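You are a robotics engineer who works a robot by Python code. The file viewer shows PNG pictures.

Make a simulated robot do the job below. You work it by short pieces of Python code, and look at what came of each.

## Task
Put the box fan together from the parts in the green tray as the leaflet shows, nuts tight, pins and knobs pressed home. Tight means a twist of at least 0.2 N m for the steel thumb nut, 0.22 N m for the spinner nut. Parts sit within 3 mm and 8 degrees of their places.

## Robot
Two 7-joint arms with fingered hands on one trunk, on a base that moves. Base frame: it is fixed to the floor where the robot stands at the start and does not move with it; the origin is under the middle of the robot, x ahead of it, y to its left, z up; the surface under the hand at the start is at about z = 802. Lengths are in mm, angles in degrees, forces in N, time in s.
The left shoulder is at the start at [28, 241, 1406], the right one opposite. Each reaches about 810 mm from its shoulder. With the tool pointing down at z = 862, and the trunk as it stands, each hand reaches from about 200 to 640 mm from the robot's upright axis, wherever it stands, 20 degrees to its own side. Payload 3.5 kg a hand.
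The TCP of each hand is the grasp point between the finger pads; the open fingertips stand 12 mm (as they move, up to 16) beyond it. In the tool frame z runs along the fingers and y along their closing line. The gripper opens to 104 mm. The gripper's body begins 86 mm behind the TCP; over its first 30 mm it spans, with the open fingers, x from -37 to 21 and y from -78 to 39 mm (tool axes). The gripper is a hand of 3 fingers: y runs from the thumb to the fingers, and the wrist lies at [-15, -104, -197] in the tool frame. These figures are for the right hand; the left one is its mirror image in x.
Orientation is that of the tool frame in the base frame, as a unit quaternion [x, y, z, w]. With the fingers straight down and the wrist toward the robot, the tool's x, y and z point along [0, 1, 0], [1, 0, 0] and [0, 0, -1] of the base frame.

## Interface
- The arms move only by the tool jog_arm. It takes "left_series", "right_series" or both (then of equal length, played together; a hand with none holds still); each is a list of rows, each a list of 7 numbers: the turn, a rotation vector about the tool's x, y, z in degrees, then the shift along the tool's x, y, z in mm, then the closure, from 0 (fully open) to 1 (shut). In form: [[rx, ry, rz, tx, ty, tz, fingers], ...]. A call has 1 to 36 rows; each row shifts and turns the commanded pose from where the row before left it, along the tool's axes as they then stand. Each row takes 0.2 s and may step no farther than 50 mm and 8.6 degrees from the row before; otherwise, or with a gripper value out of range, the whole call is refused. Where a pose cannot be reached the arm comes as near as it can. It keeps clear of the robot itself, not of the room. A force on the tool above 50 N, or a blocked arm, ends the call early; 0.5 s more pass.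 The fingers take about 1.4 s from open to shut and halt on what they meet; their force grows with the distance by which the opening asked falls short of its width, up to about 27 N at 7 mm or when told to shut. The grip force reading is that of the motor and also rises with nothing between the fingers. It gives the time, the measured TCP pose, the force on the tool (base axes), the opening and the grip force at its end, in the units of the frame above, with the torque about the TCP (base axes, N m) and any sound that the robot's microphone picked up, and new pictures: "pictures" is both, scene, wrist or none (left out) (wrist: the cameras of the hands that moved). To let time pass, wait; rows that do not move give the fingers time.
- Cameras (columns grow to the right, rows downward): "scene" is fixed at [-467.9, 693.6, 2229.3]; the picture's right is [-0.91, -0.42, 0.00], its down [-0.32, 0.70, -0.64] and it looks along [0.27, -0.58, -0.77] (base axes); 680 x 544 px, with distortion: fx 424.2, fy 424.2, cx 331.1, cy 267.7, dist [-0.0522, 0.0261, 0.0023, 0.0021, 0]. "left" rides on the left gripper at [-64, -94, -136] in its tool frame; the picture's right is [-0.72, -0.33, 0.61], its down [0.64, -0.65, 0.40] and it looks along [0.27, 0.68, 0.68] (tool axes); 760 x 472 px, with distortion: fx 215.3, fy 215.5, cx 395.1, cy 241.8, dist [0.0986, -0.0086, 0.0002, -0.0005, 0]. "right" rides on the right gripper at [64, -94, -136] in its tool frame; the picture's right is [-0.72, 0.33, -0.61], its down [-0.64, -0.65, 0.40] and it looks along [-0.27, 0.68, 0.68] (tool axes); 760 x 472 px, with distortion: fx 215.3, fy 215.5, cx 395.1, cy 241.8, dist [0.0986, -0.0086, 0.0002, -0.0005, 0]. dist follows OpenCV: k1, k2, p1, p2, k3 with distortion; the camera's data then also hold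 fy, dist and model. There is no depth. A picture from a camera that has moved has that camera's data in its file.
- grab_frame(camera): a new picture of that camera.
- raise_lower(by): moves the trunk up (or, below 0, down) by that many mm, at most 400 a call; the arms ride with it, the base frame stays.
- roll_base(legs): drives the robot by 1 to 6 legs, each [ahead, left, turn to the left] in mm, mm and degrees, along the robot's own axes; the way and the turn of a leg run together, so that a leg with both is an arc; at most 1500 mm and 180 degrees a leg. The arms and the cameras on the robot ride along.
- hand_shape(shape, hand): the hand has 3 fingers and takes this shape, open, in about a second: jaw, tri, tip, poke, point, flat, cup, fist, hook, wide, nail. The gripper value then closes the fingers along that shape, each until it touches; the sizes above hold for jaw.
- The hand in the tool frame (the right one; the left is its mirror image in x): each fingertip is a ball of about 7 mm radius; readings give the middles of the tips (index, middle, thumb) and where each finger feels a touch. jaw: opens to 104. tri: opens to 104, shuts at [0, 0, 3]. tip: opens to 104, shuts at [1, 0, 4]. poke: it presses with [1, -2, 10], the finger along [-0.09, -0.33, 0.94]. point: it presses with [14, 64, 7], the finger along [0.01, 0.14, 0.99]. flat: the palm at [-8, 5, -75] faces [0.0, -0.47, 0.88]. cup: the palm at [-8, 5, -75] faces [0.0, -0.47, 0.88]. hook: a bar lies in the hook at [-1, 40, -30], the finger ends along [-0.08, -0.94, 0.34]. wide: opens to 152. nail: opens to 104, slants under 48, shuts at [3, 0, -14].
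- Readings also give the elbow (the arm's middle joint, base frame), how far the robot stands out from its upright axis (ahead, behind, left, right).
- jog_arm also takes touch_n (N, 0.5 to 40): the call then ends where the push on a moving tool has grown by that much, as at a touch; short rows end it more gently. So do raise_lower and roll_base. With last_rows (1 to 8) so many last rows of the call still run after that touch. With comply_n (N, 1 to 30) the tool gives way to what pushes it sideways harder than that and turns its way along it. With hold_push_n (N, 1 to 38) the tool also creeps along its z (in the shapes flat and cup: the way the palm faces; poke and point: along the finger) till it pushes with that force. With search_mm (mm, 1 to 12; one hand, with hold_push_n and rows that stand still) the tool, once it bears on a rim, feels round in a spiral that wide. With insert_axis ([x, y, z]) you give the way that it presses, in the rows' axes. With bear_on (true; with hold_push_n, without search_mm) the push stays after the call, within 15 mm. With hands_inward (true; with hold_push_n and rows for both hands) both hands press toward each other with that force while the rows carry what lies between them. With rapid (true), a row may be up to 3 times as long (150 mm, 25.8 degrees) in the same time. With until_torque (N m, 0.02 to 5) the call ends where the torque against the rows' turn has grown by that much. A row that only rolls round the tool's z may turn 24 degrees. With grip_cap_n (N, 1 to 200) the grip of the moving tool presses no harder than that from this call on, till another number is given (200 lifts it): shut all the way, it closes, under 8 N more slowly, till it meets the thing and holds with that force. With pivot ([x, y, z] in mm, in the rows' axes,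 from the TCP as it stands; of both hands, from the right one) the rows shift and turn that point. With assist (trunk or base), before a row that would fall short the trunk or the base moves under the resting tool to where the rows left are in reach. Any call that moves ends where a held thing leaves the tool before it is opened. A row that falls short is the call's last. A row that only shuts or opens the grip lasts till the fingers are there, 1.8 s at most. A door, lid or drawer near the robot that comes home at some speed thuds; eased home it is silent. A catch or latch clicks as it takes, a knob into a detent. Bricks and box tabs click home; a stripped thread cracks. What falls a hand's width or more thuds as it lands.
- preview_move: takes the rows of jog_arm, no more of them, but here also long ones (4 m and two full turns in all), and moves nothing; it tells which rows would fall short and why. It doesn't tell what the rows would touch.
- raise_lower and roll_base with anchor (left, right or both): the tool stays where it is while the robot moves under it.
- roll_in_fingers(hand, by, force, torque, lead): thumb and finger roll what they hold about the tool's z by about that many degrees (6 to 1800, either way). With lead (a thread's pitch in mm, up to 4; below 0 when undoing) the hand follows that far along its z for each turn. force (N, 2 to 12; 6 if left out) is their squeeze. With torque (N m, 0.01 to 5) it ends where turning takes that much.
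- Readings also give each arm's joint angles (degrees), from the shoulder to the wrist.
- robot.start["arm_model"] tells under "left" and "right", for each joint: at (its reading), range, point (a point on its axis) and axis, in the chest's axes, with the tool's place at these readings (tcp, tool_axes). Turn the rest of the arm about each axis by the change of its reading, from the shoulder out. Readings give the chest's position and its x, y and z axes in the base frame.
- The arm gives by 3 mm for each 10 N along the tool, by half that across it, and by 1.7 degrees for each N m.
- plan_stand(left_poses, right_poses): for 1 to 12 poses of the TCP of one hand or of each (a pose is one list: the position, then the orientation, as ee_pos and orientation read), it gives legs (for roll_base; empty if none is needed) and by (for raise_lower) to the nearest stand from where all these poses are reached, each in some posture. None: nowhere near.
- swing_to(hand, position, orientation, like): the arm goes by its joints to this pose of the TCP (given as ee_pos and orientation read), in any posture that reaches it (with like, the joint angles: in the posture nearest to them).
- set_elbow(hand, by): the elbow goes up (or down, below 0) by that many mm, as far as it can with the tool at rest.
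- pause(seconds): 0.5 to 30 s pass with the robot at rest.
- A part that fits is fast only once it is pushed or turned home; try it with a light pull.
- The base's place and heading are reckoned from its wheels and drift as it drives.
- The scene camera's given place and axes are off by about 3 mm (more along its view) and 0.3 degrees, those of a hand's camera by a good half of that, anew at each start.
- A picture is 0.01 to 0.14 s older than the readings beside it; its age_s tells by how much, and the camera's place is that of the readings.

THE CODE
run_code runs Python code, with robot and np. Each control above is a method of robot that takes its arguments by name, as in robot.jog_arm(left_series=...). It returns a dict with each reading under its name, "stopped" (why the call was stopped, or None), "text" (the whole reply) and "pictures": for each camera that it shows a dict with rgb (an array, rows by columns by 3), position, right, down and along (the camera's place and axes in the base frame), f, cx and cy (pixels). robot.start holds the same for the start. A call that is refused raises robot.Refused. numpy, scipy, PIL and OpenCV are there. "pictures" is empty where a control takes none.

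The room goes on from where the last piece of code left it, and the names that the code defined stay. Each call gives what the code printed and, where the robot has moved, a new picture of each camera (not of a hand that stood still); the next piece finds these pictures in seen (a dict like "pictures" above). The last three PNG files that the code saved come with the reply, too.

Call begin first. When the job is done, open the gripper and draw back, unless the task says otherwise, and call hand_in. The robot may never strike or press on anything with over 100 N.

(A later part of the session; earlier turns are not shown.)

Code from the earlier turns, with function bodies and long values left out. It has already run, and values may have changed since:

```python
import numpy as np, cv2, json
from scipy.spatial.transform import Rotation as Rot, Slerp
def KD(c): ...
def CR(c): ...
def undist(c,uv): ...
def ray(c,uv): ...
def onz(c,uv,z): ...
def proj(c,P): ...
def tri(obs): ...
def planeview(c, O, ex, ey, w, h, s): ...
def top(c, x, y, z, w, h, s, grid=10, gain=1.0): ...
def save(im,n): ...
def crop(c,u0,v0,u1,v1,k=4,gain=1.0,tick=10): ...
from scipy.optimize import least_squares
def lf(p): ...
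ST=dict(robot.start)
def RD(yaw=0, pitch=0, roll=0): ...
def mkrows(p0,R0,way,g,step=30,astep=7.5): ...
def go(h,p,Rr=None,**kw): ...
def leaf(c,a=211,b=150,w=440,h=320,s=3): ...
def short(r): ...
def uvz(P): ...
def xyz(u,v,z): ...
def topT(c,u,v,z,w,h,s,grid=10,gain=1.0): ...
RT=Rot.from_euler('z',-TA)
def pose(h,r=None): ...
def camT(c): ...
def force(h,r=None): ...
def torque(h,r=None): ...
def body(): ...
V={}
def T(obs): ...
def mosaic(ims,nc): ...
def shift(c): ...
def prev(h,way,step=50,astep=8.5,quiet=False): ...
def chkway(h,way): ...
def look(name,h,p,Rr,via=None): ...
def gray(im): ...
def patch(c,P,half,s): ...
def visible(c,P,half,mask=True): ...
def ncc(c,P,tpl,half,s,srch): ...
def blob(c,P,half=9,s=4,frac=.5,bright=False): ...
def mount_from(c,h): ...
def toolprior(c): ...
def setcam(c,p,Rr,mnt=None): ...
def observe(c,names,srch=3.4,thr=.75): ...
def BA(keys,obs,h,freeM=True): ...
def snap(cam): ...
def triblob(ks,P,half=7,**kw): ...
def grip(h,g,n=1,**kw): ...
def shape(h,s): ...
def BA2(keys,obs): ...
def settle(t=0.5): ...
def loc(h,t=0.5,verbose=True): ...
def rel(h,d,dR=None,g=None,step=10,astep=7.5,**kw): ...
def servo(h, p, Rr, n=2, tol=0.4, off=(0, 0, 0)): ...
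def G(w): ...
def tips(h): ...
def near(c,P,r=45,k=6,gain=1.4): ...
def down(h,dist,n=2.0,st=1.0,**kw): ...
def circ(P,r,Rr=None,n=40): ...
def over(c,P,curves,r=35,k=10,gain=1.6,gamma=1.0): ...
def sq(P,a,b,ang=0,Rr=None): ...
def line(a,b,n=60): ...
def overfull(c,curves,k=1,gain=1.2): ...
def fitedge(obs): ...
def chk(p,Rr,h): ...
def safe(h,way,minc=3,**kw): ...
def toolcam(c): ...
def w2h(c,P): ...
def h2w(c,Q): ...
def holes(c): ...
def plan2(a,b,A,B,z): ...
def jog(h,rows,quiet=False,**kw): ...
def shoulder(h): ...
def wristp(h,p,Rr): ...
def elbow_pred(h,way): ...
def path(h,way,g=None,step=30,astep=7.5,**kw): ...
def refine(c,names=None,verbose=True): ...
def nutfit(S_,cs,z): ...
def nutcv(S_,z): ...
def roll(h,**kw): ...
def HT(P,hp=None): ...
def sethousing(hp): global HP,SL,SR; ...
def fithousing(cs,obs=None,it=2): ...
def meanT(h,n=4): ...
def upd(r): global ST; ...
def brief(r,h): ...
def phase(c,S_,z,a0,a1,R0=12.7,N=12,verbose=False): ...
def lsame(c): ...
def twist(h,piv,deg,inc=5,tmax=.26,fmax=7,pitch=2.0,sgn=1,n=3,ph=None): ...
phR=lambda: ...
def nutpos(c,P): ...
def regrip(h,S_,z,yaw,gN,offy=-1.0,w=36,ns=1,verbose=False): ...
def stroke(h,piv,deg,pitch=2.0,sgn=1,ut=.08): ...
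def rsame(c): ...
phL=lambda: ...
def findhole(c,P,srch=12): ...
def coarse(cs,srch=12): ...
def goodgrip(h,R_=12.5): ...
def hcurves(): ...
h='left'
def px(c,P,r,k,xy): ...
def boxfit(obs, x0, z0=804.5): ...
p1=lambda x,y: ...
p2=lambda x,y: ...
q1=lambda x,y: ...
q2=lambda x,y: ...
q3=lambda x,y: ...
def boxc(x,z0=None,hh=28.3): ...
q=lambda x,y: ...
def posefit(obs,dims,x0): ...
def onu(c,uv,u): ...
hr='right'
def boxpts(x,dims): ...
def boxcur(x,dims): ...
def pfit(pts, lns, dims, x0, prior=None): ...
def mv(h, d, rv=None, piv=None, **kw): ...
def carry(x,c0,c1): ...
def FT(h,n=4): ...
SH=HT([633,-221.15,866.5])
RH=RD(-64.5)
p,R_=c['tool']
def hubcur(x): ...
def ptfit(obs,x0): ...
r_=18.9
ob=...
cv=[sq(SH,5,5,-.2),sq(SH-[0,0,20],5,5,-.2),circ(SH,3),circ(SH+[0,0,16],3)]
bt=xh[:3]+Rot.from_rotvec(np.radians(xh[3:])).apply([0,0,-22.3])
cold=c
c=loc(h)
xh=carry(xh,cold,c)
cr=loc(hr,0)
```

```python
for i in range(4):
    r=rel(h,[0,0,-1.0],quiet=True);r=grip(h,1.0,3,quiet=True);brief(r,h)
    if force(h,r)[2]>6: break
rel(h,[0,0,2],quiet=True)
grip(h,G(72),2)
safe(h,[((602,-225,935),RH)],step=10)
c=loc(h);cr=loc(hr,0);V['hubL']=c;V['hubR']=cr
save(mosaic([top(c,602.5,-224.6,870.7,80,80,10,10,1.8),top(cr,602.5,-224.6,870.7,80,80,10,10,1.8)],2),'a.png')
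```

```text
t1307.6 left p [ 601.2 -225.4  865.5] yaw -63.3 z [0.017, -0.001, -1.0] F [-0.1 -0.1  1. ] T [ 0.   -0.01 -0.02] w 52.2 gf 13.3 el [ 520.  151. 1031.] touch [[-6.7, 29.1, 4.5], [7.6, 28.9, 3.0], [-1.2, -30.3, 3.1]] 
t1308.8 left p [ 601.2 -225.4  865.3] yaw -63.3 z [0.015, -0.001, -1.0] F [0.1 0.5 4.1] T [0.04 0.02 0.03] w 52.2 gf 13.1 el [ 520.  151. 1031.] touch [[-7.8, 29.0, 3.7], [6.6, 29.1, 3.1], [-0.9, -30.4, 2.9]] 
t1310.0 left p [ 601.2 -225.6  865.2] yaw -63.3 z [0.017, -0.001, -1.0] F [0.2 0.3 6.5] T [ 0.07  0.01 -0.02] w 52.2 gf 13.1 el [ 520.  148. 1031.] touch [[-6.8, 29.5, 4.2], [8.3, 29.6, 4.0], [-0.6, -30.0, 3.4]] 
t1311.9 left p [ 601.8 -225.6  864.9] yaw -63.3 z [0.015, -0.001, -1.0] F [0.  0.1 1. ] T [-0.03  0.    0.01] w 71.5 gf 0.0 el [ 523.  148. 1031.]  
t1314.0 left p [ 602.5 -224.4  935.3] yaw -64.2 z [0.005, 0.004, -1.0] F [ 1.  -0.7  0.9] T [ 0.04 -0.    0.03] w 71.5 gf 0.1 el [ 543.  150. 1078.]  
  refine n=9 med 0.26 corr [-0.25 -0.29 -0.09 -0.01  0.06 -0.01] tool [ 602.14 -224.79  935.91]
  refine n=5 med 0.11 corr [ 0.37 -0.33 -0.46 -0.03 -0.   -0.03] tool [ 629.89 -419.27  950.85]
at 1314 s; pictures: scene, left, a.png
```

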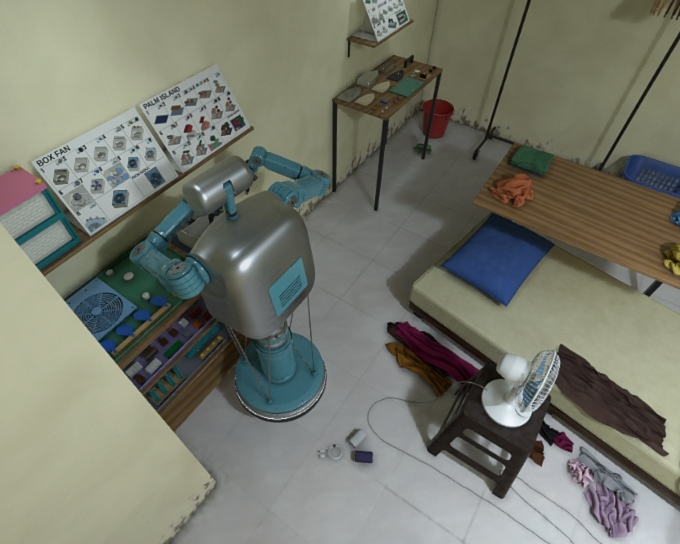

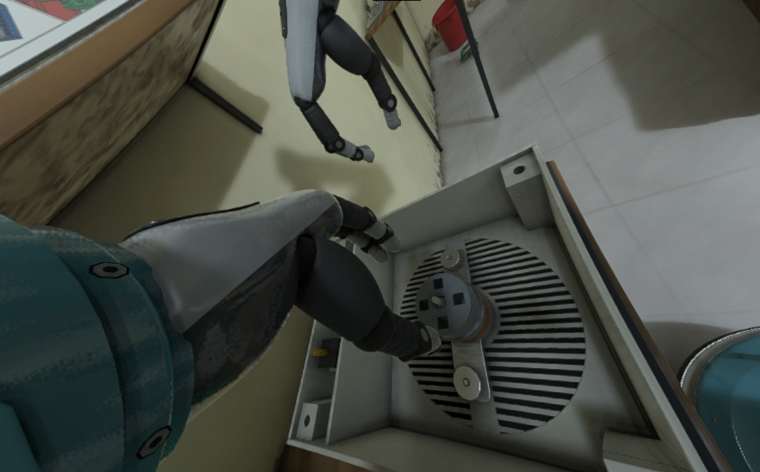

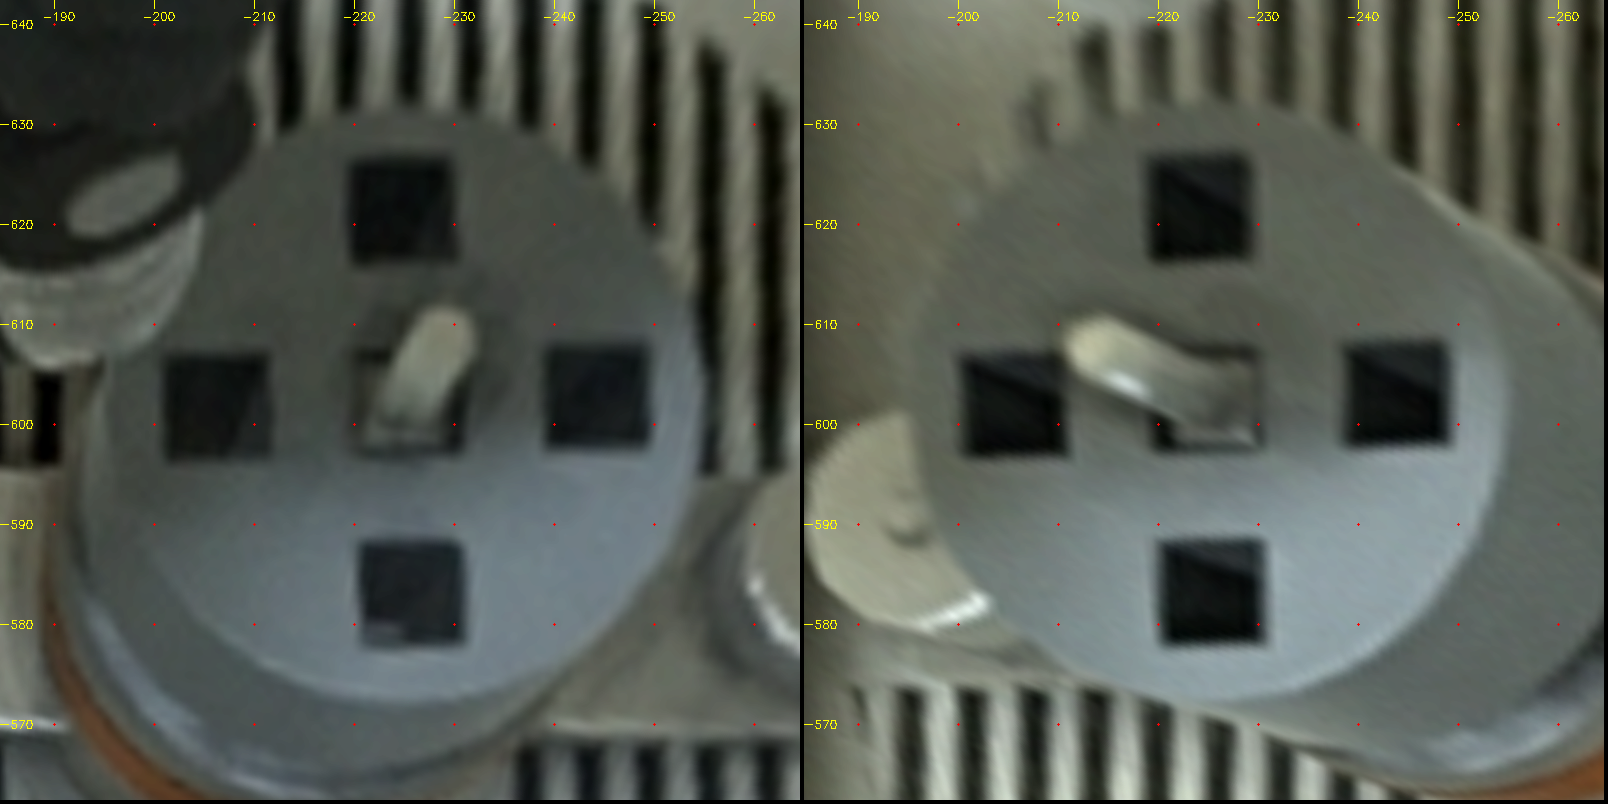

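```python
HUBP=np.array([602.4,-225.1,870.4]);HUBA=1.8
safe(h,[((620,-20,940),RD(-30))])
upd(robot.set_elbow(hand='left',by=-60));brief(ST,h)
grip(h,G(30),1,quiet=True)
look('b1','left',(600,120,900),RD(10))
look('b2','left',(610,230,900),RD(0))
look('b3','left',(620,200,895),RD(-50))
B1=np.array([570,178,840.])
save(mosaic([overfull(V[k],[],1,1.4) for k in ('b1','b2','b3') if k in V],2),'a.png')
```

```text
t1316.3 left p [621.1 -21.7 940. ] yaw -30.6 z [-0.008, -0.006, -1.0] F [-1.4  0.   1.1] T [-0.01  0.02 -0.02] w 71.5 gf 0.1 el [ 508.  308. 1064.]  
t1317.3 left p [621.3 -21.8 939.9] yaw -30.1 z [-0.004, -0.001, -1.0] F [ 0.1 -0.1 -0.4] T [-0.02  0.05  0.02] w 71.5 gf 0.2 el [ 485.  287. 1011.]  
t1321.4 left p [599.7 120.2 901.4] yaw 10.2 z [0.002, 0.003, -1.0] F [-0.5 -0.4 -0.3] T [-0.01 -0.03  0.01] w 30.8 gf 0.1 el [412. 361. 991.]  
t1326.2 left p [609.1 231.4 900.2] yaw 0.1 z [0.004, -0.008, -1.0] F [ 0.  -0.2  0.7] T [-0.    0.02  0.01] w 30.8 gf 0.1 el [299. 380. 957.]  
t1330.7 left p [620.1 198.8 892.9] yaw -50.3 z [-0.004, 0.0, -1.0] F [-0.6 -0.6 -0.3] T [-0.01 -0.01 -0.02] w 30.8 gf 0.1 el [333. 377. 962.]
at 1331 s; pictures: scene, left, a.png
```

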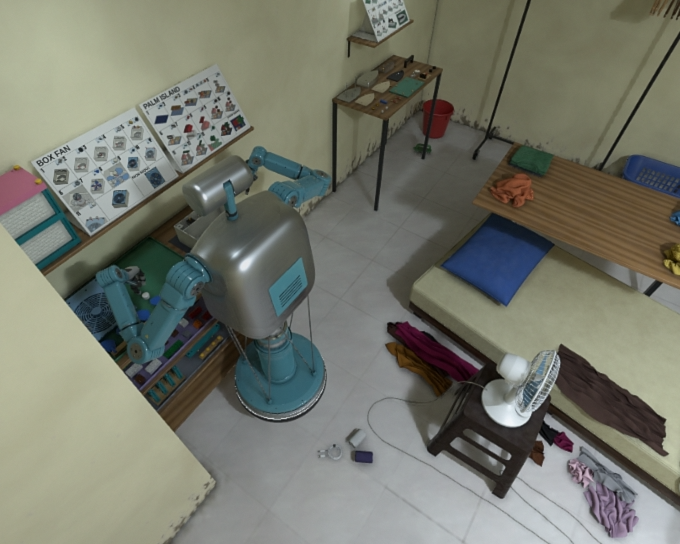

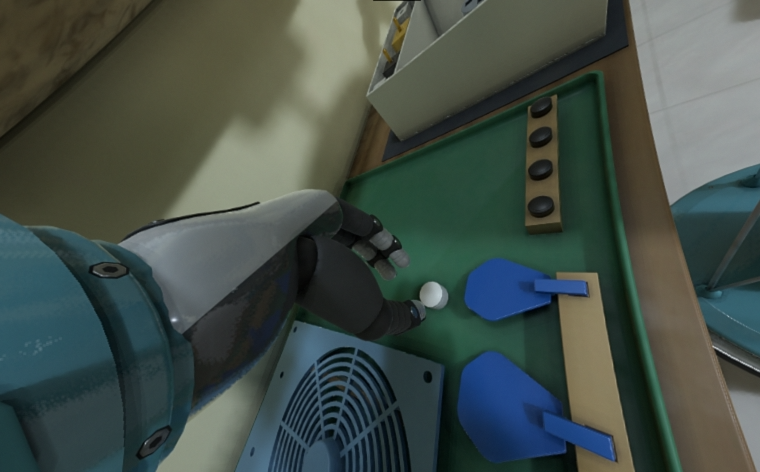

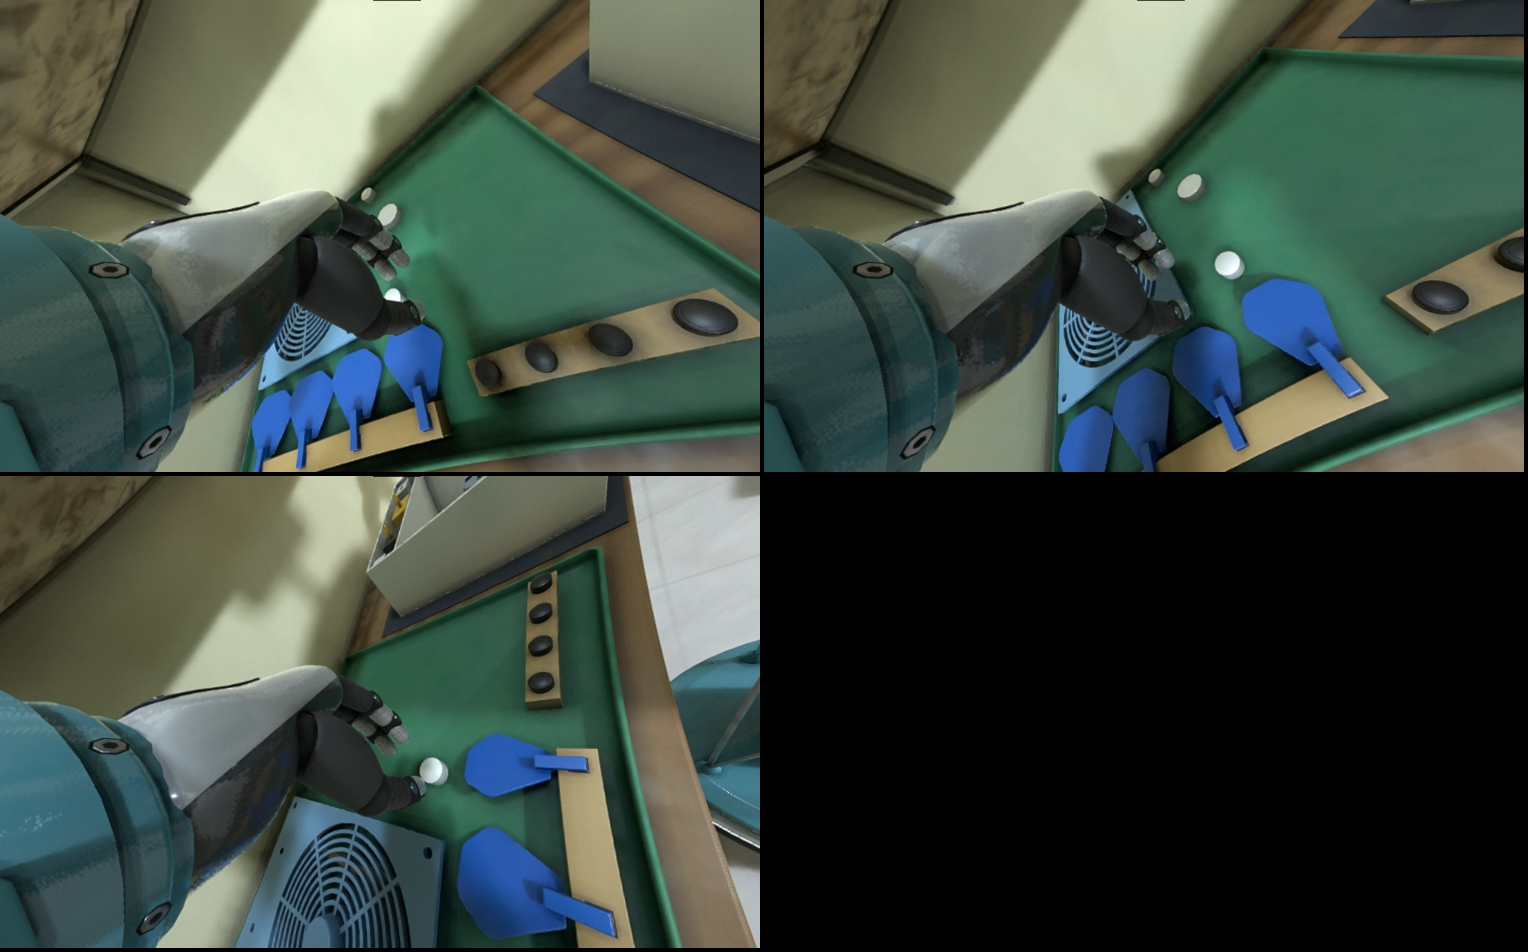

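```python
b1,b2,b3=V['b1'],V['b2'],V['b3']
save(mosaic([crop(b1,370,315,470,445,7,1.6,10),crop(b2,470,270,630,425,6,1.6,10)],2),'a.png')
save(crop(b3,455,245,615,335,10,1.6,10),'b.png')
```

```text
at 1331 s; pictures: a.png, b.png
```

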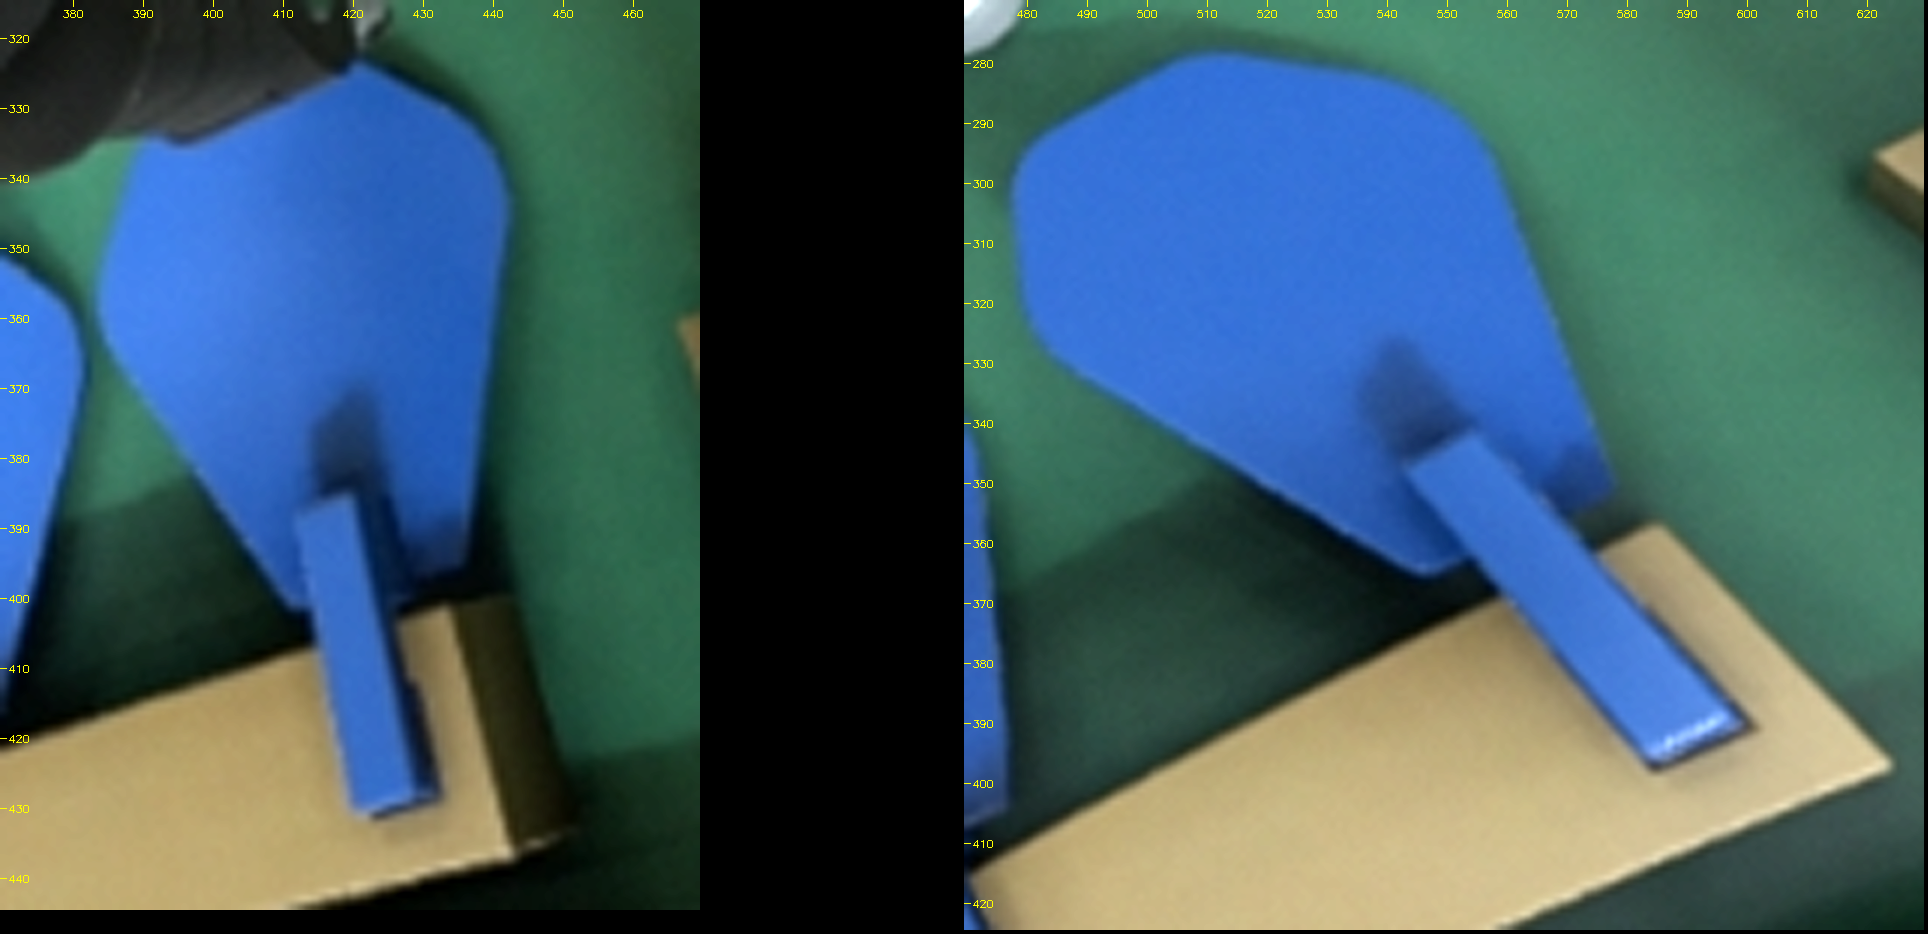

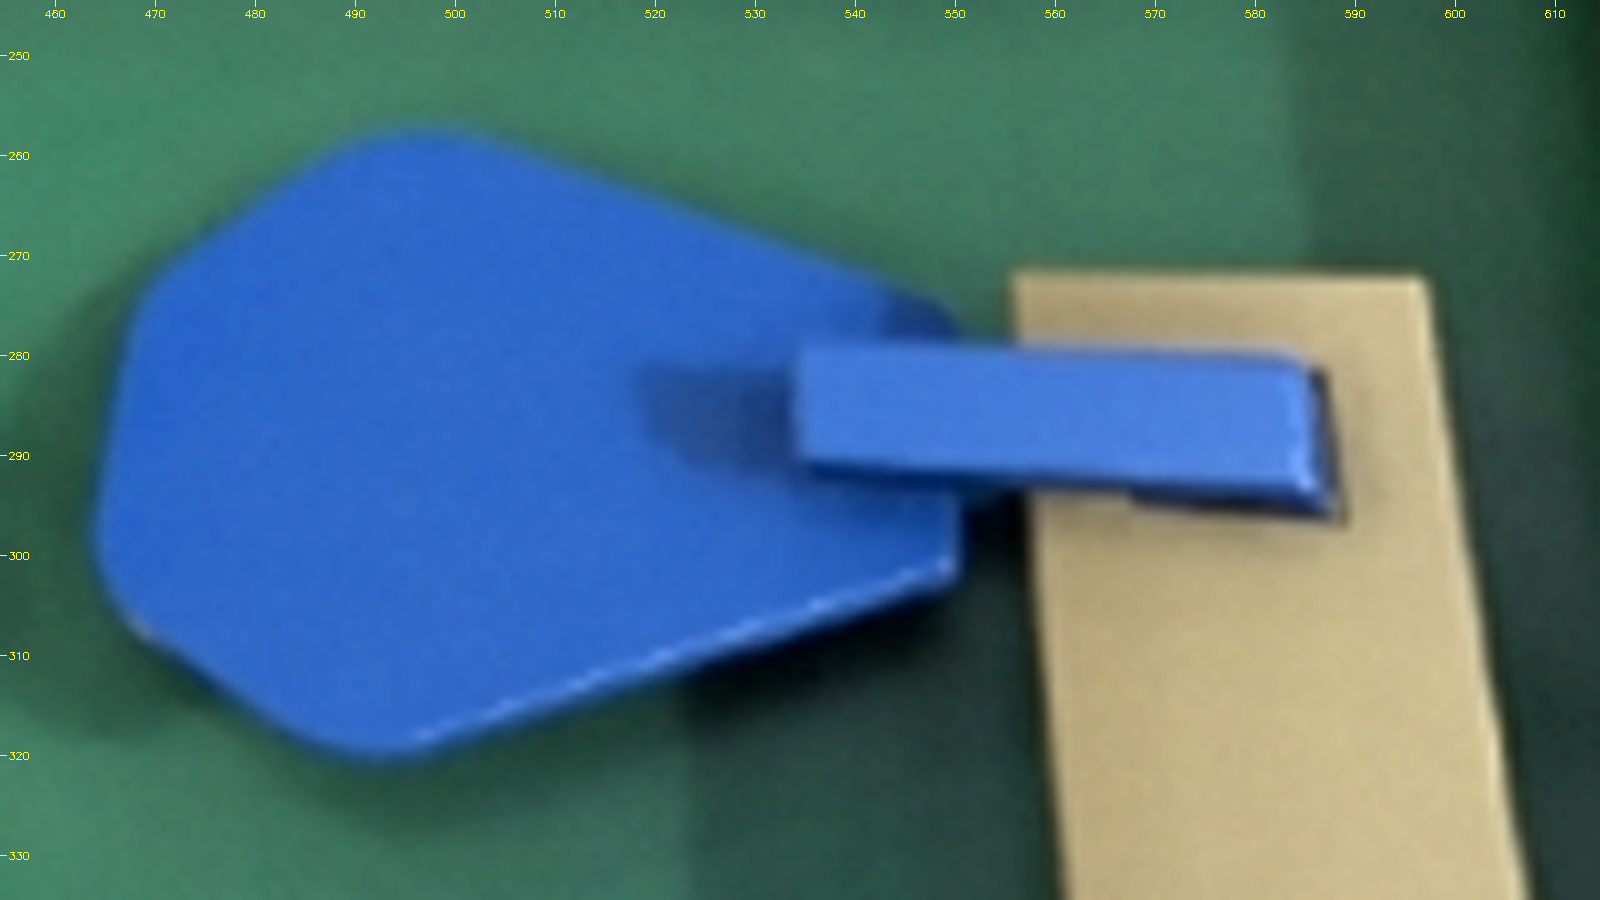

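```python
f1=lambda x,y:np.array([370+x/7-.5,315+y/7-.5]);f2=lambda x,y:np.array([470+(x-964)/6-.5,270+y/6-.5]);f3=lambda x,y:np.array([455+x/10-.5,245+y/10-.5])
T_={'bar outer right top':[(b1,f1(354,492)),(b2,f2(1473,430)),(b3,f3(798,342))],
'bar outer left top':[(b1,f1(298,513)),(b2,f2(1405,467)),(b3,f3(797,460))],
'bar inner right top':[(b1,f1(412,790)),(b2,f2(1733,712)),(b3,f3(1300,355))],
'bar inner left top':[(b1,f1(351,808)),(b2,f2(1645,755)),(b3,f3(1315,487))],
'rack back right':[(b1,f1(447,605)),(b2,f2(1660,523)),(b3,f3(1012,270))],
'rack front right':[(b1,f1(517,857)),(b2,f2(1895,767)),(b3,f3(1426,277))],
'hole front right':[(b1,f1(441,802)),(b2,f2(1759,728)),(b3,f3(1326,369))],
'hole front left':[(b1,f1(370,821)),(b2,f2(1653,774)),(b3,f3(1349,526))],
'hole back right':[(b1,f1(416,682)),(b2,f2(1648,605))],
'plate root left':[(b1,f1(292,608)),(b2,f2(1422,574)),(b3,f3(955,572))],
'plate root right':[(b1,f1(465,563)),(b2,f2(1614,492)),(b3,f3(952,318))],
'plate wide left':[(b1,f1(99,315)),(b2,f2(1040,340)),(b3,f3(375,757))],
'plate wide right':[(b1,f1(503,172)),(b2,f2(1462,110)),(b3,f3(425,130))],
'plate tip left':[(b2,f2(1018,168)),(b3,f3(108,590))],
'plate tip right':[(b2,f2(1205,55)),(b3,f3(150,290))]}
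for k,o in T_.items():
    P,e=tri(o);print(k,np.round(P,1),e)
save(mosaic([top(b,560,315,831,380,150,4,10,1.5) for b in (b1,b2)],1),'a.png')
```

```text
bar outer right top [542.7 171.7 825.2] [1.3, 1.3, 1.5]
bar outer left top [542.7 181.  825.3] [1.0, 0.6, 0.9]
bar inner right top [514.4 171.5 827.3] [1.5, 1.0, 2.0]
bar inner left top [514.2 180.7 827.2] [1.5, 0.9, 1.6]
rack back right [529.4 164.  821.7] [1.3, 0.8, 1.2]
rack front right [507.3 163.7 820.9] [1.0, 1.3, 1.3]
hole front right [512.9 170.9 822.5] [1.2, 0.6, 1.4]
hole front left [512.8 181.8 821.9] [1.2, 0.7, 1.4]
hole back right [524.1 171.2 821.1] [0.3, 0.4]
plate root left [533.9 187.6 821.4] [0.9, 0.6, 1.0]
plate root right [533.8 165.1 812.4] [0.6, 0.8, 0.7]
plate wide left [573.1 208.8 827.2] [1.6, 0.9, 2.5]
plate wide right [576.  145.  806.1] [0.5, 1.1, 1.3]
plate tip left [594.9 197.5 826.3] [0.3, 0.3]
plate tip right [597.3 165.7 816.3] [0.5, 0.4]
at 1331 s; pictures: a.png
```

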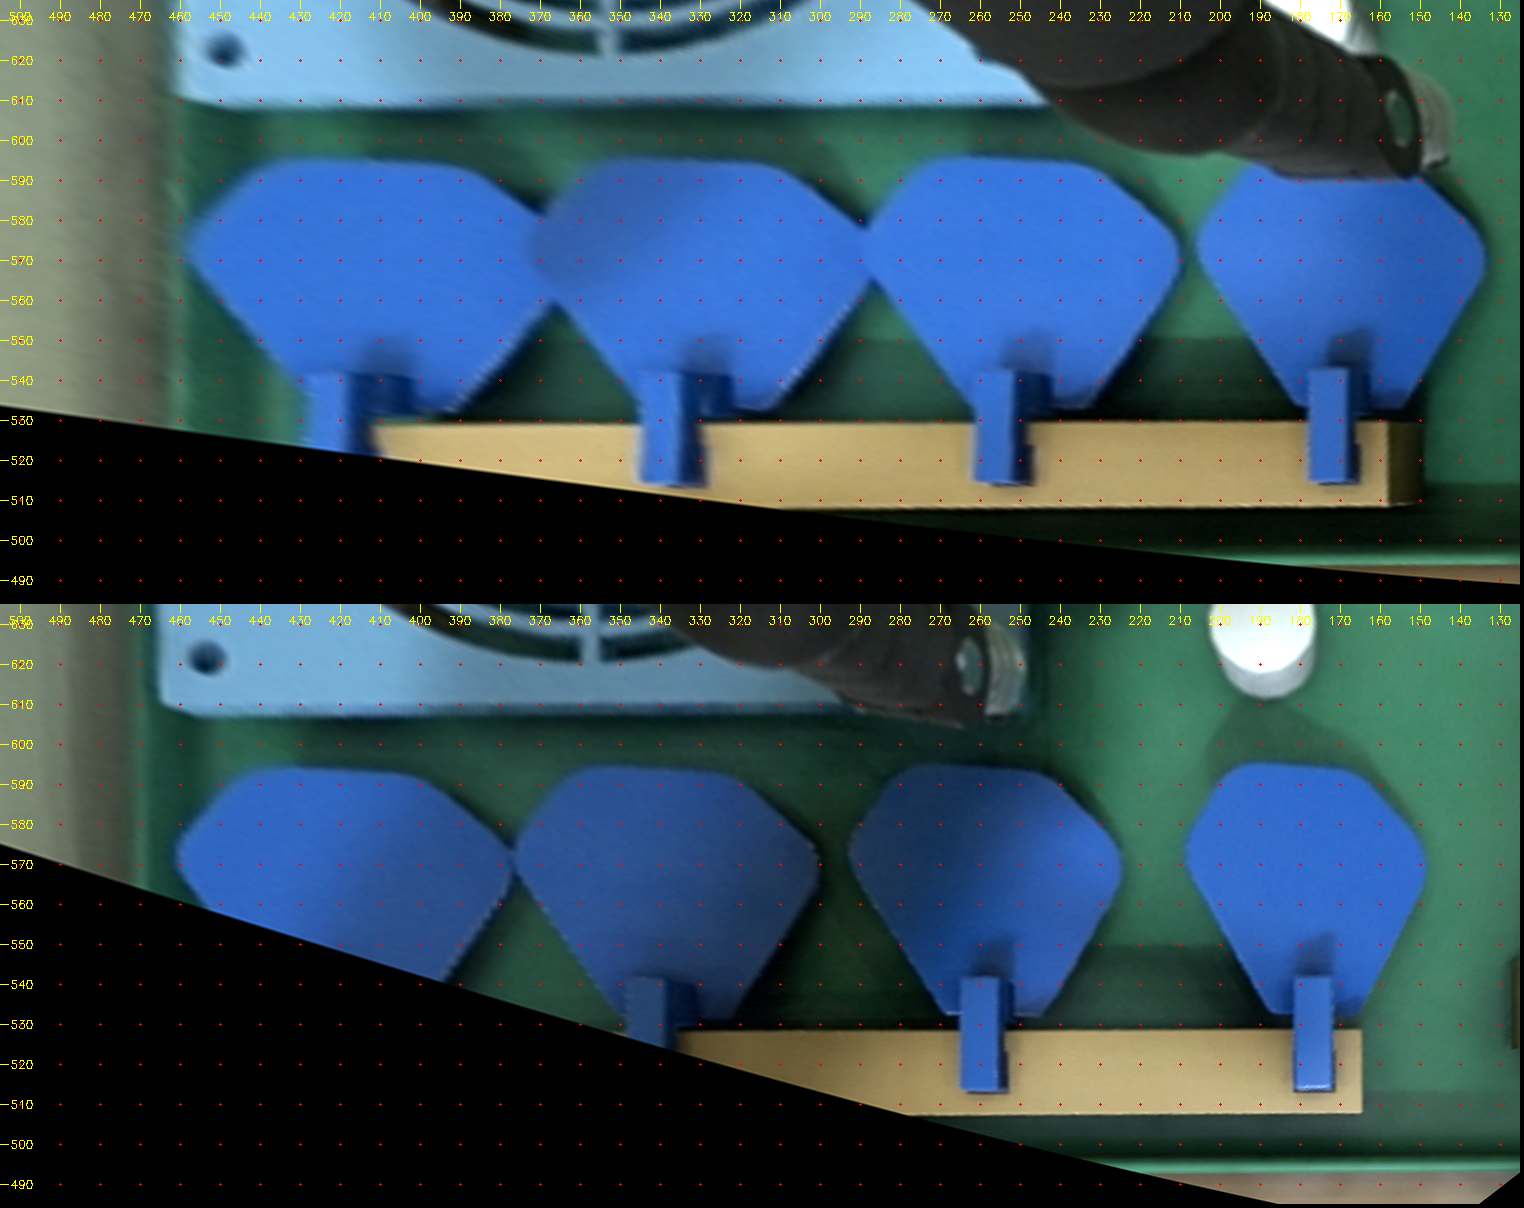

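```python
import json
AM=robot.start['arm_model']
print(json.dumps(AM)[:3000])
print(ST['left_joint angles'],ST['chest position'],ST['chest axes'])
```

```text
{"left": {"at": [25.19, -0.42, -33.75, 126.07, -8.39, -115.12, 29.42], "range": [[-66.0, 170.0], [-23.0, 147.0], [-147.0, 147.0], [2.0, 144.0], [-164.0, 164.0], [-115.0, 115.0], [-172.0, 172.0]], "point": [[20.0, 173.5, 0.0], [20.0, 240.5, 0.0], [58.5, 239.8, -81.9], [169.9, 222.3, -262.6], [224.2, 173.1, -204.4], [291.7, 88.9, -48.8], [325.7, 89.0, -92.0]], "axis": [[0.0, -1.0, 0.0], [0.9049, 0.0, 0.4256], [-0.4256, 0.0074, 0.9049], [-0.5054, -0.8314, -0.2309], [-0.3562, 0.4447, -0.8218], [-0.3853, -0.8711, -0.3044], [-0.6195, -0.0003, 0.785]], "slides": [false, false, false, false, false, false, false], "tcp": [400.5, 73.9, -243.7], "tool_axes": [[-0.0003, 1.0, 0.0001], [0.9998, 0.0003, 0.0223], [0.0223, 0.0001, -0.9998]]}, "right": {"at": [19.33, 28.6, -8.82, 107.9, 23.58, -83.32, 16.06], "range": [[-66.0, 170.0], [-23.0, 147.0], [-147.0, 147.0], [2.0, 144.0], [-164.0, 164.0], [-115.0, 115.0], [-172.0, 172.0]], "point": [[20.0, -173.5, 0.0], [20.0, -240.5, 0.0], [46.3, -283.8, -75.0], [135.1, -381.0, -242.5], [224.7, -368.4, -218.3], [380.1, -316.3, -123.6], [414.2, -316.3, -166.8]], "axis": [[0.0, -1.0, 0.0], [-0.9436, 0.0, -0.331], [0.2906, -0.4787, -0.8285], [-0.012, -0.8676, 0.4971], [0.8211, 0.2752, 0.5], [0.2173, -0.9608, 0.1719], [0.6196, -0.0003, -0.7849]], "slides": [false, false, false, false, false, false, false], "tcp": [489.0, -301.3, -318.5], "tool_axes": [[-0.0002, 1.0, -0.0005], [0.9997, 0.0002, 0.0225], [0.0225, -0.0005, -0.9997]]}}
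[19.1, 40.2, -2.9, 120.9, 63.7, -87.2, -21.2] [226.4, -101.7, 1186.4] [[0.9732, -0.1797, -0.1438], [0.1815, 0.9834, 0.0], [0.1414, -0.0261, 0.9896]]
at 1331 s; pictures: none, as the robot has not moved
```

```python
def chest():
    return RT.apply(ST['chest position']),RT*Rot.from_matrix(np.array(ST['chest axes']).T)
def rod(a,t):
    K=np.array([[0,-a[2],a[1]],[a[2],0,-a[0]],[-a[1],a[0],0]]);return np.eye(3)+np.sin(t)*K+(1-np.cos(t))*K@K
def fk(h,q,ch=None):
    m=AM[h];cp,cR=ch or chest();M=cR.as_matrix();t=cp.copy();pts=[]
    for i in range(7):
        P=np.array(m['point'][i]);a=np.array(m['axis'][i]);a=a/np.linalg.norm(a)
        pts.append(M@P+t);Q=rod(a,np.radians(q[i]-m['at'][i]));t=t+M@(P-Q@P);M=M@Q
    return M@np.array(m['tcp'])+t,M@np.array(m['tool_axes']).T,np.array(pts)
for hh in('left','right'):
    p,M,pts=fk(hh,ST[hh+'_joint angles']);print(p,pose(hh)[0],np.degrees((Rot.from_matrix(M)*pose(hh)[1].inv()).magnitude()),pts[3],RT.apply(ST[hh+'_elbow']))
def ik(h,p,Rr,q0,ch=None,E=None,wE=.01,marg=4):
    ch=ch or chest();rg=np.array(AM[h]['range']);lo,hi=rg[:,0]+marg,rg[:,1]-marg;Mt=Rr.as_matrix()
    def f(q):
        P,M,pts=fk(h,q,ch);D=M@Mt.T
        r=[P-p,(D-np.eye(3)).ravel()*120]
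        if E is not None: r.append((pts[3]-E)*wE)
        return np.concatenate(r)
    s=least_squares(f,np.clip(q0,lo+.1,hi-.1),bounds=(lo,hi),max_nfev=60)
    return s.x,np.linalg.norm(s.fun[:12]),fk(h,s.x,ch)[2]
import time
t0=time.time()
for hh,sg in(('left',1),('right',-1)):
    for rng in (np.arange(-15,-211,-15),np.arange(15,151,15)):
        q=np.array(AM[hh]['at']) if hh=='right' else np.array(ST['left_joint angles'])
        for yw in rng*sg:
            q,e,pts=ik(hh,np.array([602,-225,890.]),RD(yw),q,E=np.array([450,-58+sg*260,1060.]))
            print(hh,yw,'err %.1f'%e,np.round(q),'el',np.round(pts[3]))
print(time.time()-t0)
```

```text
[619.9  199.05 892.5 ] [620.21 199.06 893.  ] 0.08600053612584116 [332.25 375.34 961.75] [333.02 377.31 961.9 ]
[ 629.35 -420.13  951.02] [ 629.5  -418.49  951.2 ] 0.12553592003011974 [ 294.75 -571.52 1055.  ] [ 299.34 -570.3  1053.4 ]
left -15 err 0.0 [ 67. -12. -82.  90.  22. -95.  75.] el [ 511.   92. 1039.]
left -30 err 0.0 [ 67.  -7. -81.  94.  26. -87.  61.] el [ 516.  115. 1035.]
left -45 err 0.0 [ 67.  -4. -78.  94.  33. -78.  46.] el [ 519.  133. 1033.]
left -60 err 0.0 [ 67.  -2. -76.  93.  42. -71.  27.] el [ 521.  144. 1033.]
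left -75 err 0.0 [ 67.  -2. -73.  88.  53. -67.   6.] el [ 522.  146. 1035.]
left -90 err 0.0 [ 68.  -3. -71.  82.  66. -67. -16.] el [ 524.  139. 1040.]
left -105 err 0.0 [ 69.  -6. -69.  73.  76. -71. -37.] el [ 526.  123. 1049.]
left -120 err 0.0 [ 72. -11. -68.  61.  84. -78. -57.] el [ 525.   98. 1062.]
left -135 err 0.0 [ 75. -18. -67.  47.  89. -86. -77.] el [ 521.   63. 1082.]
left -150 err 11.2 [ 86. -19. -90.  41. 116. -82. -93.] el [ 530.   57. 1124.]
left -165 err 26.8 [  86.  -19.  -90.   43.  115.  -86. -105.] el [ 531.   57. 1126.]
left -180 err 40.8 [  87.  -19.  -90.   46.  112.  -90. -115.] el [ 531.   57. 1128.]
left -195 err 52.9 [  87.  -19.  -90.   49.  108.  -94. -126.] el [ 531.   57. 1130.]
left -210 err 62.4 [  87.  -19.  -90.   52.  103.  -97. -137.] el [ 532.   57. 1131.]
left 15 err 9.0 [  76.  -19.  -90.   81.   33. -105.  108.] el [ 516.   57. 1080.]
left 30 err 25.1 [  77.  -19.  -90.   80.   38. -108.  121.] el [ 518.   57. 1085.]
left 45 err 39.8 [  79.  -19.  -90.   78.   45. -110.  135.] el [ 521.   57. 1093.]
left 60 err 52.3 [  81.  -19.  -90.   76.   53. -110.  148.] el [ 524.   57. 1102.]
left 75 err 62.2 [  83.  -19.  -90.   72.   63. -109.  162.] el [ 527.   57. 1112.]
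left 90 err 70.7 [  81.  -19.  -86.   67.   66. -111.  168.] el [ 525.   57. 1105.]
left 105 err 85.4 [  80.  -19.  -81.   59.   69. -111.  168.] el [ 524.   57. 1101.]
left 120 err 103.5 [  94.  -19. -102.   49.  108.  -96.  168.] el [ 536.   57. 1158.]
left 135 err 116.4 [ 109.  -19. -131.   55.  153.  -77.  168.] el [ 538.   63. 1216.]
left 150 err 128.1 [ 106.  -19. -134.   50.  160.  -78.  168.] el [ 539.   64. 1201.]
right 15 err 0.0 [ 26.  35. -31. 138.  24. -95.  35.] el [ 361. -462.  948.]
right 30 err 0.0 [ 18.  23. -15. 135.  31. -97.   6.] el [ 337. -412.  913.]
right 45 err 0.0 [  18.   11.   -4.  131.   36. -105.  -20.] el [ 339. -355.  896.]
right 60 err 0.0 [  21.    8.    0.  125.   42. -111.  -35.] el [ 357. -339.  899.]
right 75 err 0.0 [  25.   14.   -3.  119.   54. -111.  -43.] el [ 375. -369.  912.]
right 90 err 0.0 [  30.   19.   -8.  113.   65. -111.  -51.] el [ 395. -393.  929.]
right 105 err 0.0 [  36.   24.  -16.  106.   74. -111.  -60.] el [ 417. -412.  950.]
right 120 err 0.0 [  44.   27.  -26.  100.   82. -111.  -71.] el [ 440. -427.  975.]
right 135 err 0.0 [  52.   30.  -38.   94.   90. -111.  -82.] el [ 463. -435. 1003.]
right 150 err 0.0 [  61.   31.  -52.   90.   96. -111.  -94.] el [ 486. -436. 1034.]
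right 165 err 0.0 [  70.   31.  -65.   87.  101. -111. -107.] el [ 506. -431. 1064.]
right 180 err 0.0 [  78.   29.  -78.   86.  104. -111. -119.] el [ 523. -421. 1092.]
right 195 err 0.0 [  84.   27.  -88.   86.  105. -111. -131.] el [ 536. -409. 1117.]
right 210 err 0.0 [  89.   24.  -95.   88.  104. -111. -142.] el [ 544. -397. 1136.]
right -15 err 0.0 [  46.   38.  -58.  136.   18. -111.   80.] el [ 428. -467.  995.]
right -30 err 0.0 [  77.   39.  -90.  133.   36. -111.  117.] el [ 496. -466. 1090.]
right -45 err 0.0 [  89.   33. -102.  128.   50. -111.  140.] el [ 526. -437. 1135.]
right -60 err 0.0 [  94.   27. -106.  122.   63. -111.  156.] el [ 540. -413. 1156.]
right -75 err 0.0 [  96.   24. -107.  116.   73. -111.  168.] el [ 547. -397. 1165.]
right -90 err 21.4 [  95.   24. -104.  106.   81. -111.  168.] el [ 548. -395. 1162.]
right -105 err 23.0 [ 124.    2. -143.   97.  121.  -78.  168.] el [ 544. -294. 1292.]
right -120 err 36.4 [ 120.    4. -143.   88.  129.  -83.  168.] el [ 550. -304. 1275.]
right -135 err 52.7 [ 116.    6. -143.   79.  137.  -88.  168.] el [ 555. -315. 1256.]
right -150 err 71.4 [ 112.    9. -143.   70.  143.  -93.  168.] el [ 558. -327. 1235.]
1.827054738998413
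at 1331 s; pictures: none, as the robot has not moved
```

```python
def scanik(h,p,Rr,n=14,seed=0):
    rs=np.random.RandomState(seed);rg=np.array(AM[h]['range']);out=[]
    for i in range(n):
        q0=rg[:,0]+rs.rand(7)*(rg[:,1]-rg[:,0])
        q,e,pts=ik(h,np.array(p,float),Rr,q0,marg=1)
        if e<.5: out.append((np.round(pts[3]),np.round(q)))
    out.sort(key=lambda t:t[0][1])
    for E,q in out: print('   el',E,'q',q)
for v_ in (260,344,428):
    print(v_);scanik('left',(526,v_,832),RD(90),30)
for v_ in (176,260):
    print(v_,'-90');scanik('left',(526,v_,832),RD(-90),12)
```

```text
260
   el [276.  72. 902.] q [   6.  -22.    6.  131.  119.  104. -127.]
   el [276.  72. 902.] q [   6.  -22.    6.  131.  119.  104. -127.]
   el [276.  75. 901.] q [   5.  -21.    6.  131.  120.  104. -126.]
   el [275.  78. 899.] q [   5.  -21.    6.  131.  120.  105. -126.]
   el [275.  78. 899.] q [   5.  -21.    6.  131.  120.  105. -126.]
   el [275.  84. 897.] q [   5.  -19.    5.  131.  -59. -106.   55.]
   el [274.  93. 894.] q [   5.  -18.    4.  131.  -58. -108.   56.]
   el [273. 110. 890.] q [   5.  -14.    2.  131.  -56. -111.   58.]
   el [272. 127. 886.] q [   5.  -10.   -0.  131.  126.  114. -120.]
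   el [ 512.  343. 1237.] q [ -64.  145.   31.  131. -109.   81.    6.]
   el [ 445.  413. 1118.] q [  81.   55. -107.  131.   56. -111.  171.]
   el [ 436.  415. 1103.] q [  75.   56. -100.  131. -126.  114.  -11.]
   el [ 436.  415. 1103.] q [  75.   56. -100.  131. -126.  114.  -11.]
   el [ 436.  415. 1103.] q [  75.   56. -100.  131. -126.  114.  -11.]
   el [ 437.  415. 1103.] q [  75.   56. -100.  131.   54. -114.  169.]
   el [ 436.  415. 1103.] q [  75.   56. -100.  131. -126.  114.  -11.]
   el [ 436.  415. 1103.] q [  75.   56. -100.  131.   54. -114.  169.]
344
   el [317.  82. 903.] q [ 15. -22.  27. 130. -53. -95.  39.]
   el [317.  82. 903.] q [  14.  -22.   27.  130.  127.   95. -141.]
   el [317.  82. 903.] q [  14.  -22.   27.  130.  127.   95. -141.]
   el [316.  83. 902.] q [  14.  -22.   27.  130.  127.   95. -141.]
   el [315.  86. 901.] q [  14.  -21.   27.  130.  127.   96. -140.]
   el [312.  92. 899.] q [ 13. -20.  26. 130. -52. -97.  41.]
   el [307. 103. 895.] q [  12.  -17.   24.  130.  129.   99. -137.]
   el [305. 106. 894.] q [  12.  -17.   23.  130.  130.  100. -137.]
   el [299. 122. 889.] q [  11.  -13.   21.  130.  -48. -102.   45.]
   el [277. 196. 881.] q [   6.    2.   12.  130.  142.  114. -122.]
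   el [ 458.  401. 1252.] q [ -55.  132.   17.  130. -119.   76.   -6.]
   el [ 337.  454. 1075.] q [  37.   69.  -56.  130. -142.  114.  -37.]
   el [ 337.  454. 1075.] q [  37.   69.  -56.  130. -142.  114.  -37.]
   el [ 337.  454. 1075.] q [  37.   69.  -56.  130.   38. -114.  143.]
   el [ 337.  454. 1075.] q [  37.   69.  -56.  130.   38. -114.  143.]
   el [ 387.  456. 1156.] q [  92.   70. -119.  130.   50. -100.  158.]
   el [ 345.  457. 1089.] q [  44.   70.  -65.  130. -140.  112.  -34.]
   el [ 357.  459. 1108.] q [  58.   72.  -80.  130.   43. -109.  150.]
   el [ 357.  459. 1109.] q [  58.   72.  -81.  130. -137.  108.  -30.]
428
   el [ 550.   92. 1181.] q [101. -22. 127. 123. 133.  25. 145.]
   el [ 550.   93. 1183.] q [102. -21. 127. 123. 133.  25. 145.]
   el [388.  96. 922.] q [  31.  -21.   52.  123.  131.   83. -158.]
   el [382. 101. 918.] q [  29.  -20.   50.  123.  132.   85. -157.]
   el [ 553.  104. 1198.] q [105. -19. 131. 123. 138.  22. 137.]
   el [ 555.  112. 1208.] q [107. -17. 133. 123. 143.  20. 131.]
   el [368. 115. 908.] q [ 26. -17.  46. 123. -46. -88.  27.]
   el [ 555.  117. 1213.] q [108. -16. 134. 123. 145.  19. 128.]
   el [353. 133. 899.] q [ 22. -13.  42. 123. -44. -92.  30.]
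   el [ 556.  138. 1233.] q [112. -12. 139. 123. 160.  16. 109.]
   el [344. 144. 895.] q [ 20. -11.  40. 123. -42. -94.  33.]
   el [334. 157. 891.] q [  18.   -8.   37.  123.  140.   97. -145.]
   el [332. 159. 890.] q [  18.   -8.   37.  123.  140.   97. -144.]
   el [ 553.  173. 1261.] q [ 118.   -5.  146.  123.   11.  -15. -108.]
   el [318. 180. 886.] q [  15.   -3.   33.  123.  143.  100. -140.]
   el [267. 283. 898.] q [   4.   18.   20.  123.  162.  112. -116.]
   el [ 462.  376. 1300.] q [ -45.  141.   -9.  123. -122.   52.   -7.]
   el [ 253.  430. 1010.] q [  -4.   55.   -0.  123. -161.  112.  -72.]
   el [ 276.  467. 1083.] q [   2.   72.  -16.  123. -147.  104.  -55.]
   el [ 278.  468. 1087.] q [   3.   73.  -17.  123.   34. -103.  126.]
   el [ 283.  471. 1098.] q [   6.   76.  -22.  123.   35. -102.  128.]
   el [ 335.  475. 1185.] q [ -62.  100.   33.  123. -133.   87.  -35.]
   el [ 296.  477. 1124.] q [  21.   81.  -41.  123. -141.   98.  -46.]
   el [ 318.  478. 1160.] q [  84.   83. -109.  123.   44.  -92.  140.]
   el [ 311.  478. 1149.] q [ 62.  84. -85. 123.  43. -94. 138.]
   el [ 310.  479. 1148.] q [  59.   84.  -82.  123. -138.   94.  -42.]
176 -90
   el [ 467.  382. 1279.] q [ -50.  138.    7.  121. -162.  -16. -138.]
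   el [ 303.  425. 1008.] q [ 13.  56. -19. 121.  84. -76. -56.]
   el [ 318.  448. 1051.] q [ 22.  65. -33. 121.  90. -65. -55.]
   el [ 401.  449. 1203.] q [ 116.   65. -145.  121.  -62.   28.  112.]
   el [ 340.  462. 1099.] q [ 44.  72. -61. 121.  96. -53. -56.]
260 -90
   el [ 561.  162. 1222.] q [109.  -8. 134. 113. -92. -83. 170.]
   el [ 443.  399. 1289.] q [ -44.  135.   -7.  113. -162.  -30. -146.]
   el [ 443.  400. 1289.] q [ -44.  134.   -7.  113. -162.  -30. -146.]
   el [ 442.  401. 1288.] q [ -44.  134.   -7.  113. -163.  -30. -145.]
   el [ 282.  462. 1071.] q [  5.  69. -13. 113. 100. -70. -72.]
   el [ 364.  464. 1222.] q [-47. 109.  14. 113. 139. -36. -96.]
   el [ 326.  477. 1168.] q [  98.   82. -121.  113.  -61.   47.   98.]
   el [ 317.  478. 1153.] q [ 71.  83. -91. 113. 115. -51. -79.]
at 1331 s; pictures: none, as the robot has not moved
```

```python
safe(h,[((600,150,900),RD(-70))])
shape(h,'nail');ims=[]
for w in (40,30,20,10,0):
    grip(h,G(w),3,grip_cap_n=5);tips(h)
    if w in (20,10,0): ims.append(crop(snap(h),340,230,450,330,6,1.8))
grip(h,G(22),3,quiet=True)
save(mosaic(ims,3),'a.png')
```

```text
t1333.7 left p [599.2 150.8 898.3] yaw -70.1 z [-0.002, 0.006, -1.0] F [-0.2 -0.9  0.9] T [0.02 0.02 0.  ] w 30.8 gf 0.1 el [365. 339. 941.]  
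t1336.3 left p [599.2 151.2 898.8] yaw -70.0 z [-0.002, 0.006, -1.0] F [-0.   0.1 -0. ] T [ 0.01 -0.03  0.01] w 41.1 gf 0.0 el [362. 336. 943.]  
  tips [[-0.8, 27.1, -13.3], [9.1, -3.2, -47.0], [-0.8, -26.5, -15.4]]
t1337.9 left p [599.2 151.2 898.8] yaw -70.0 z [-0.002, 0.006, -1.0] F [-0.1 -0.   0.1] T [-0.02  0.01  0.02] w 30.2 gf 0.0 el [362. 336. 943.]  
  tips [[-2.3, 22.5, -13.4], [8.7, -4.3, -46.6], [-1.9, -23.0, -14.6]]
t1339.3 left p [599.2 151.2 898.8] yaw -70.0 z [-0.002, 0.006, -1.0] F [-0.1 -0.1  0. ] T [-0.01  0.03  0.  ] w 20.0 gf 0.1 el [362. 336. 943.]  
  tips [[-3.1, 17.7, -12.6], [8.7, -4.3, -46.6], [-3.1, -17.7, -15.0]]
t1340.9 left p [599.2 151.2 898.8] yaw -70.0 z [-0.002, 0.006, -1.0] F [ 0.1 -0.1  0.1] T [0.01 0.01 0.01] w 11.2 gf 0.1 el [362. 336. 943.]  
  tips [[-3.4, 12.0, -14.2], [8.7, -4.3, -46.6], [-3.1, -12.8, -15.7]]
t1342.4 left p [599.2 151.2 898.8] yaw -70.0 z [-0.002, 0.006, -1.0] F [ 0.1 -0.   0.2] T [ 0.01 -0.01 -0.01] w 0.0 gf 4.9 el [362. 336. 943.]  
  tips [[-4.7, 3.3, -13.5], [9.2, -4.0, -50.8], [-3.7, -7.0, -15.4]]
at 1344 s; pictures: scene, left, a.png
```

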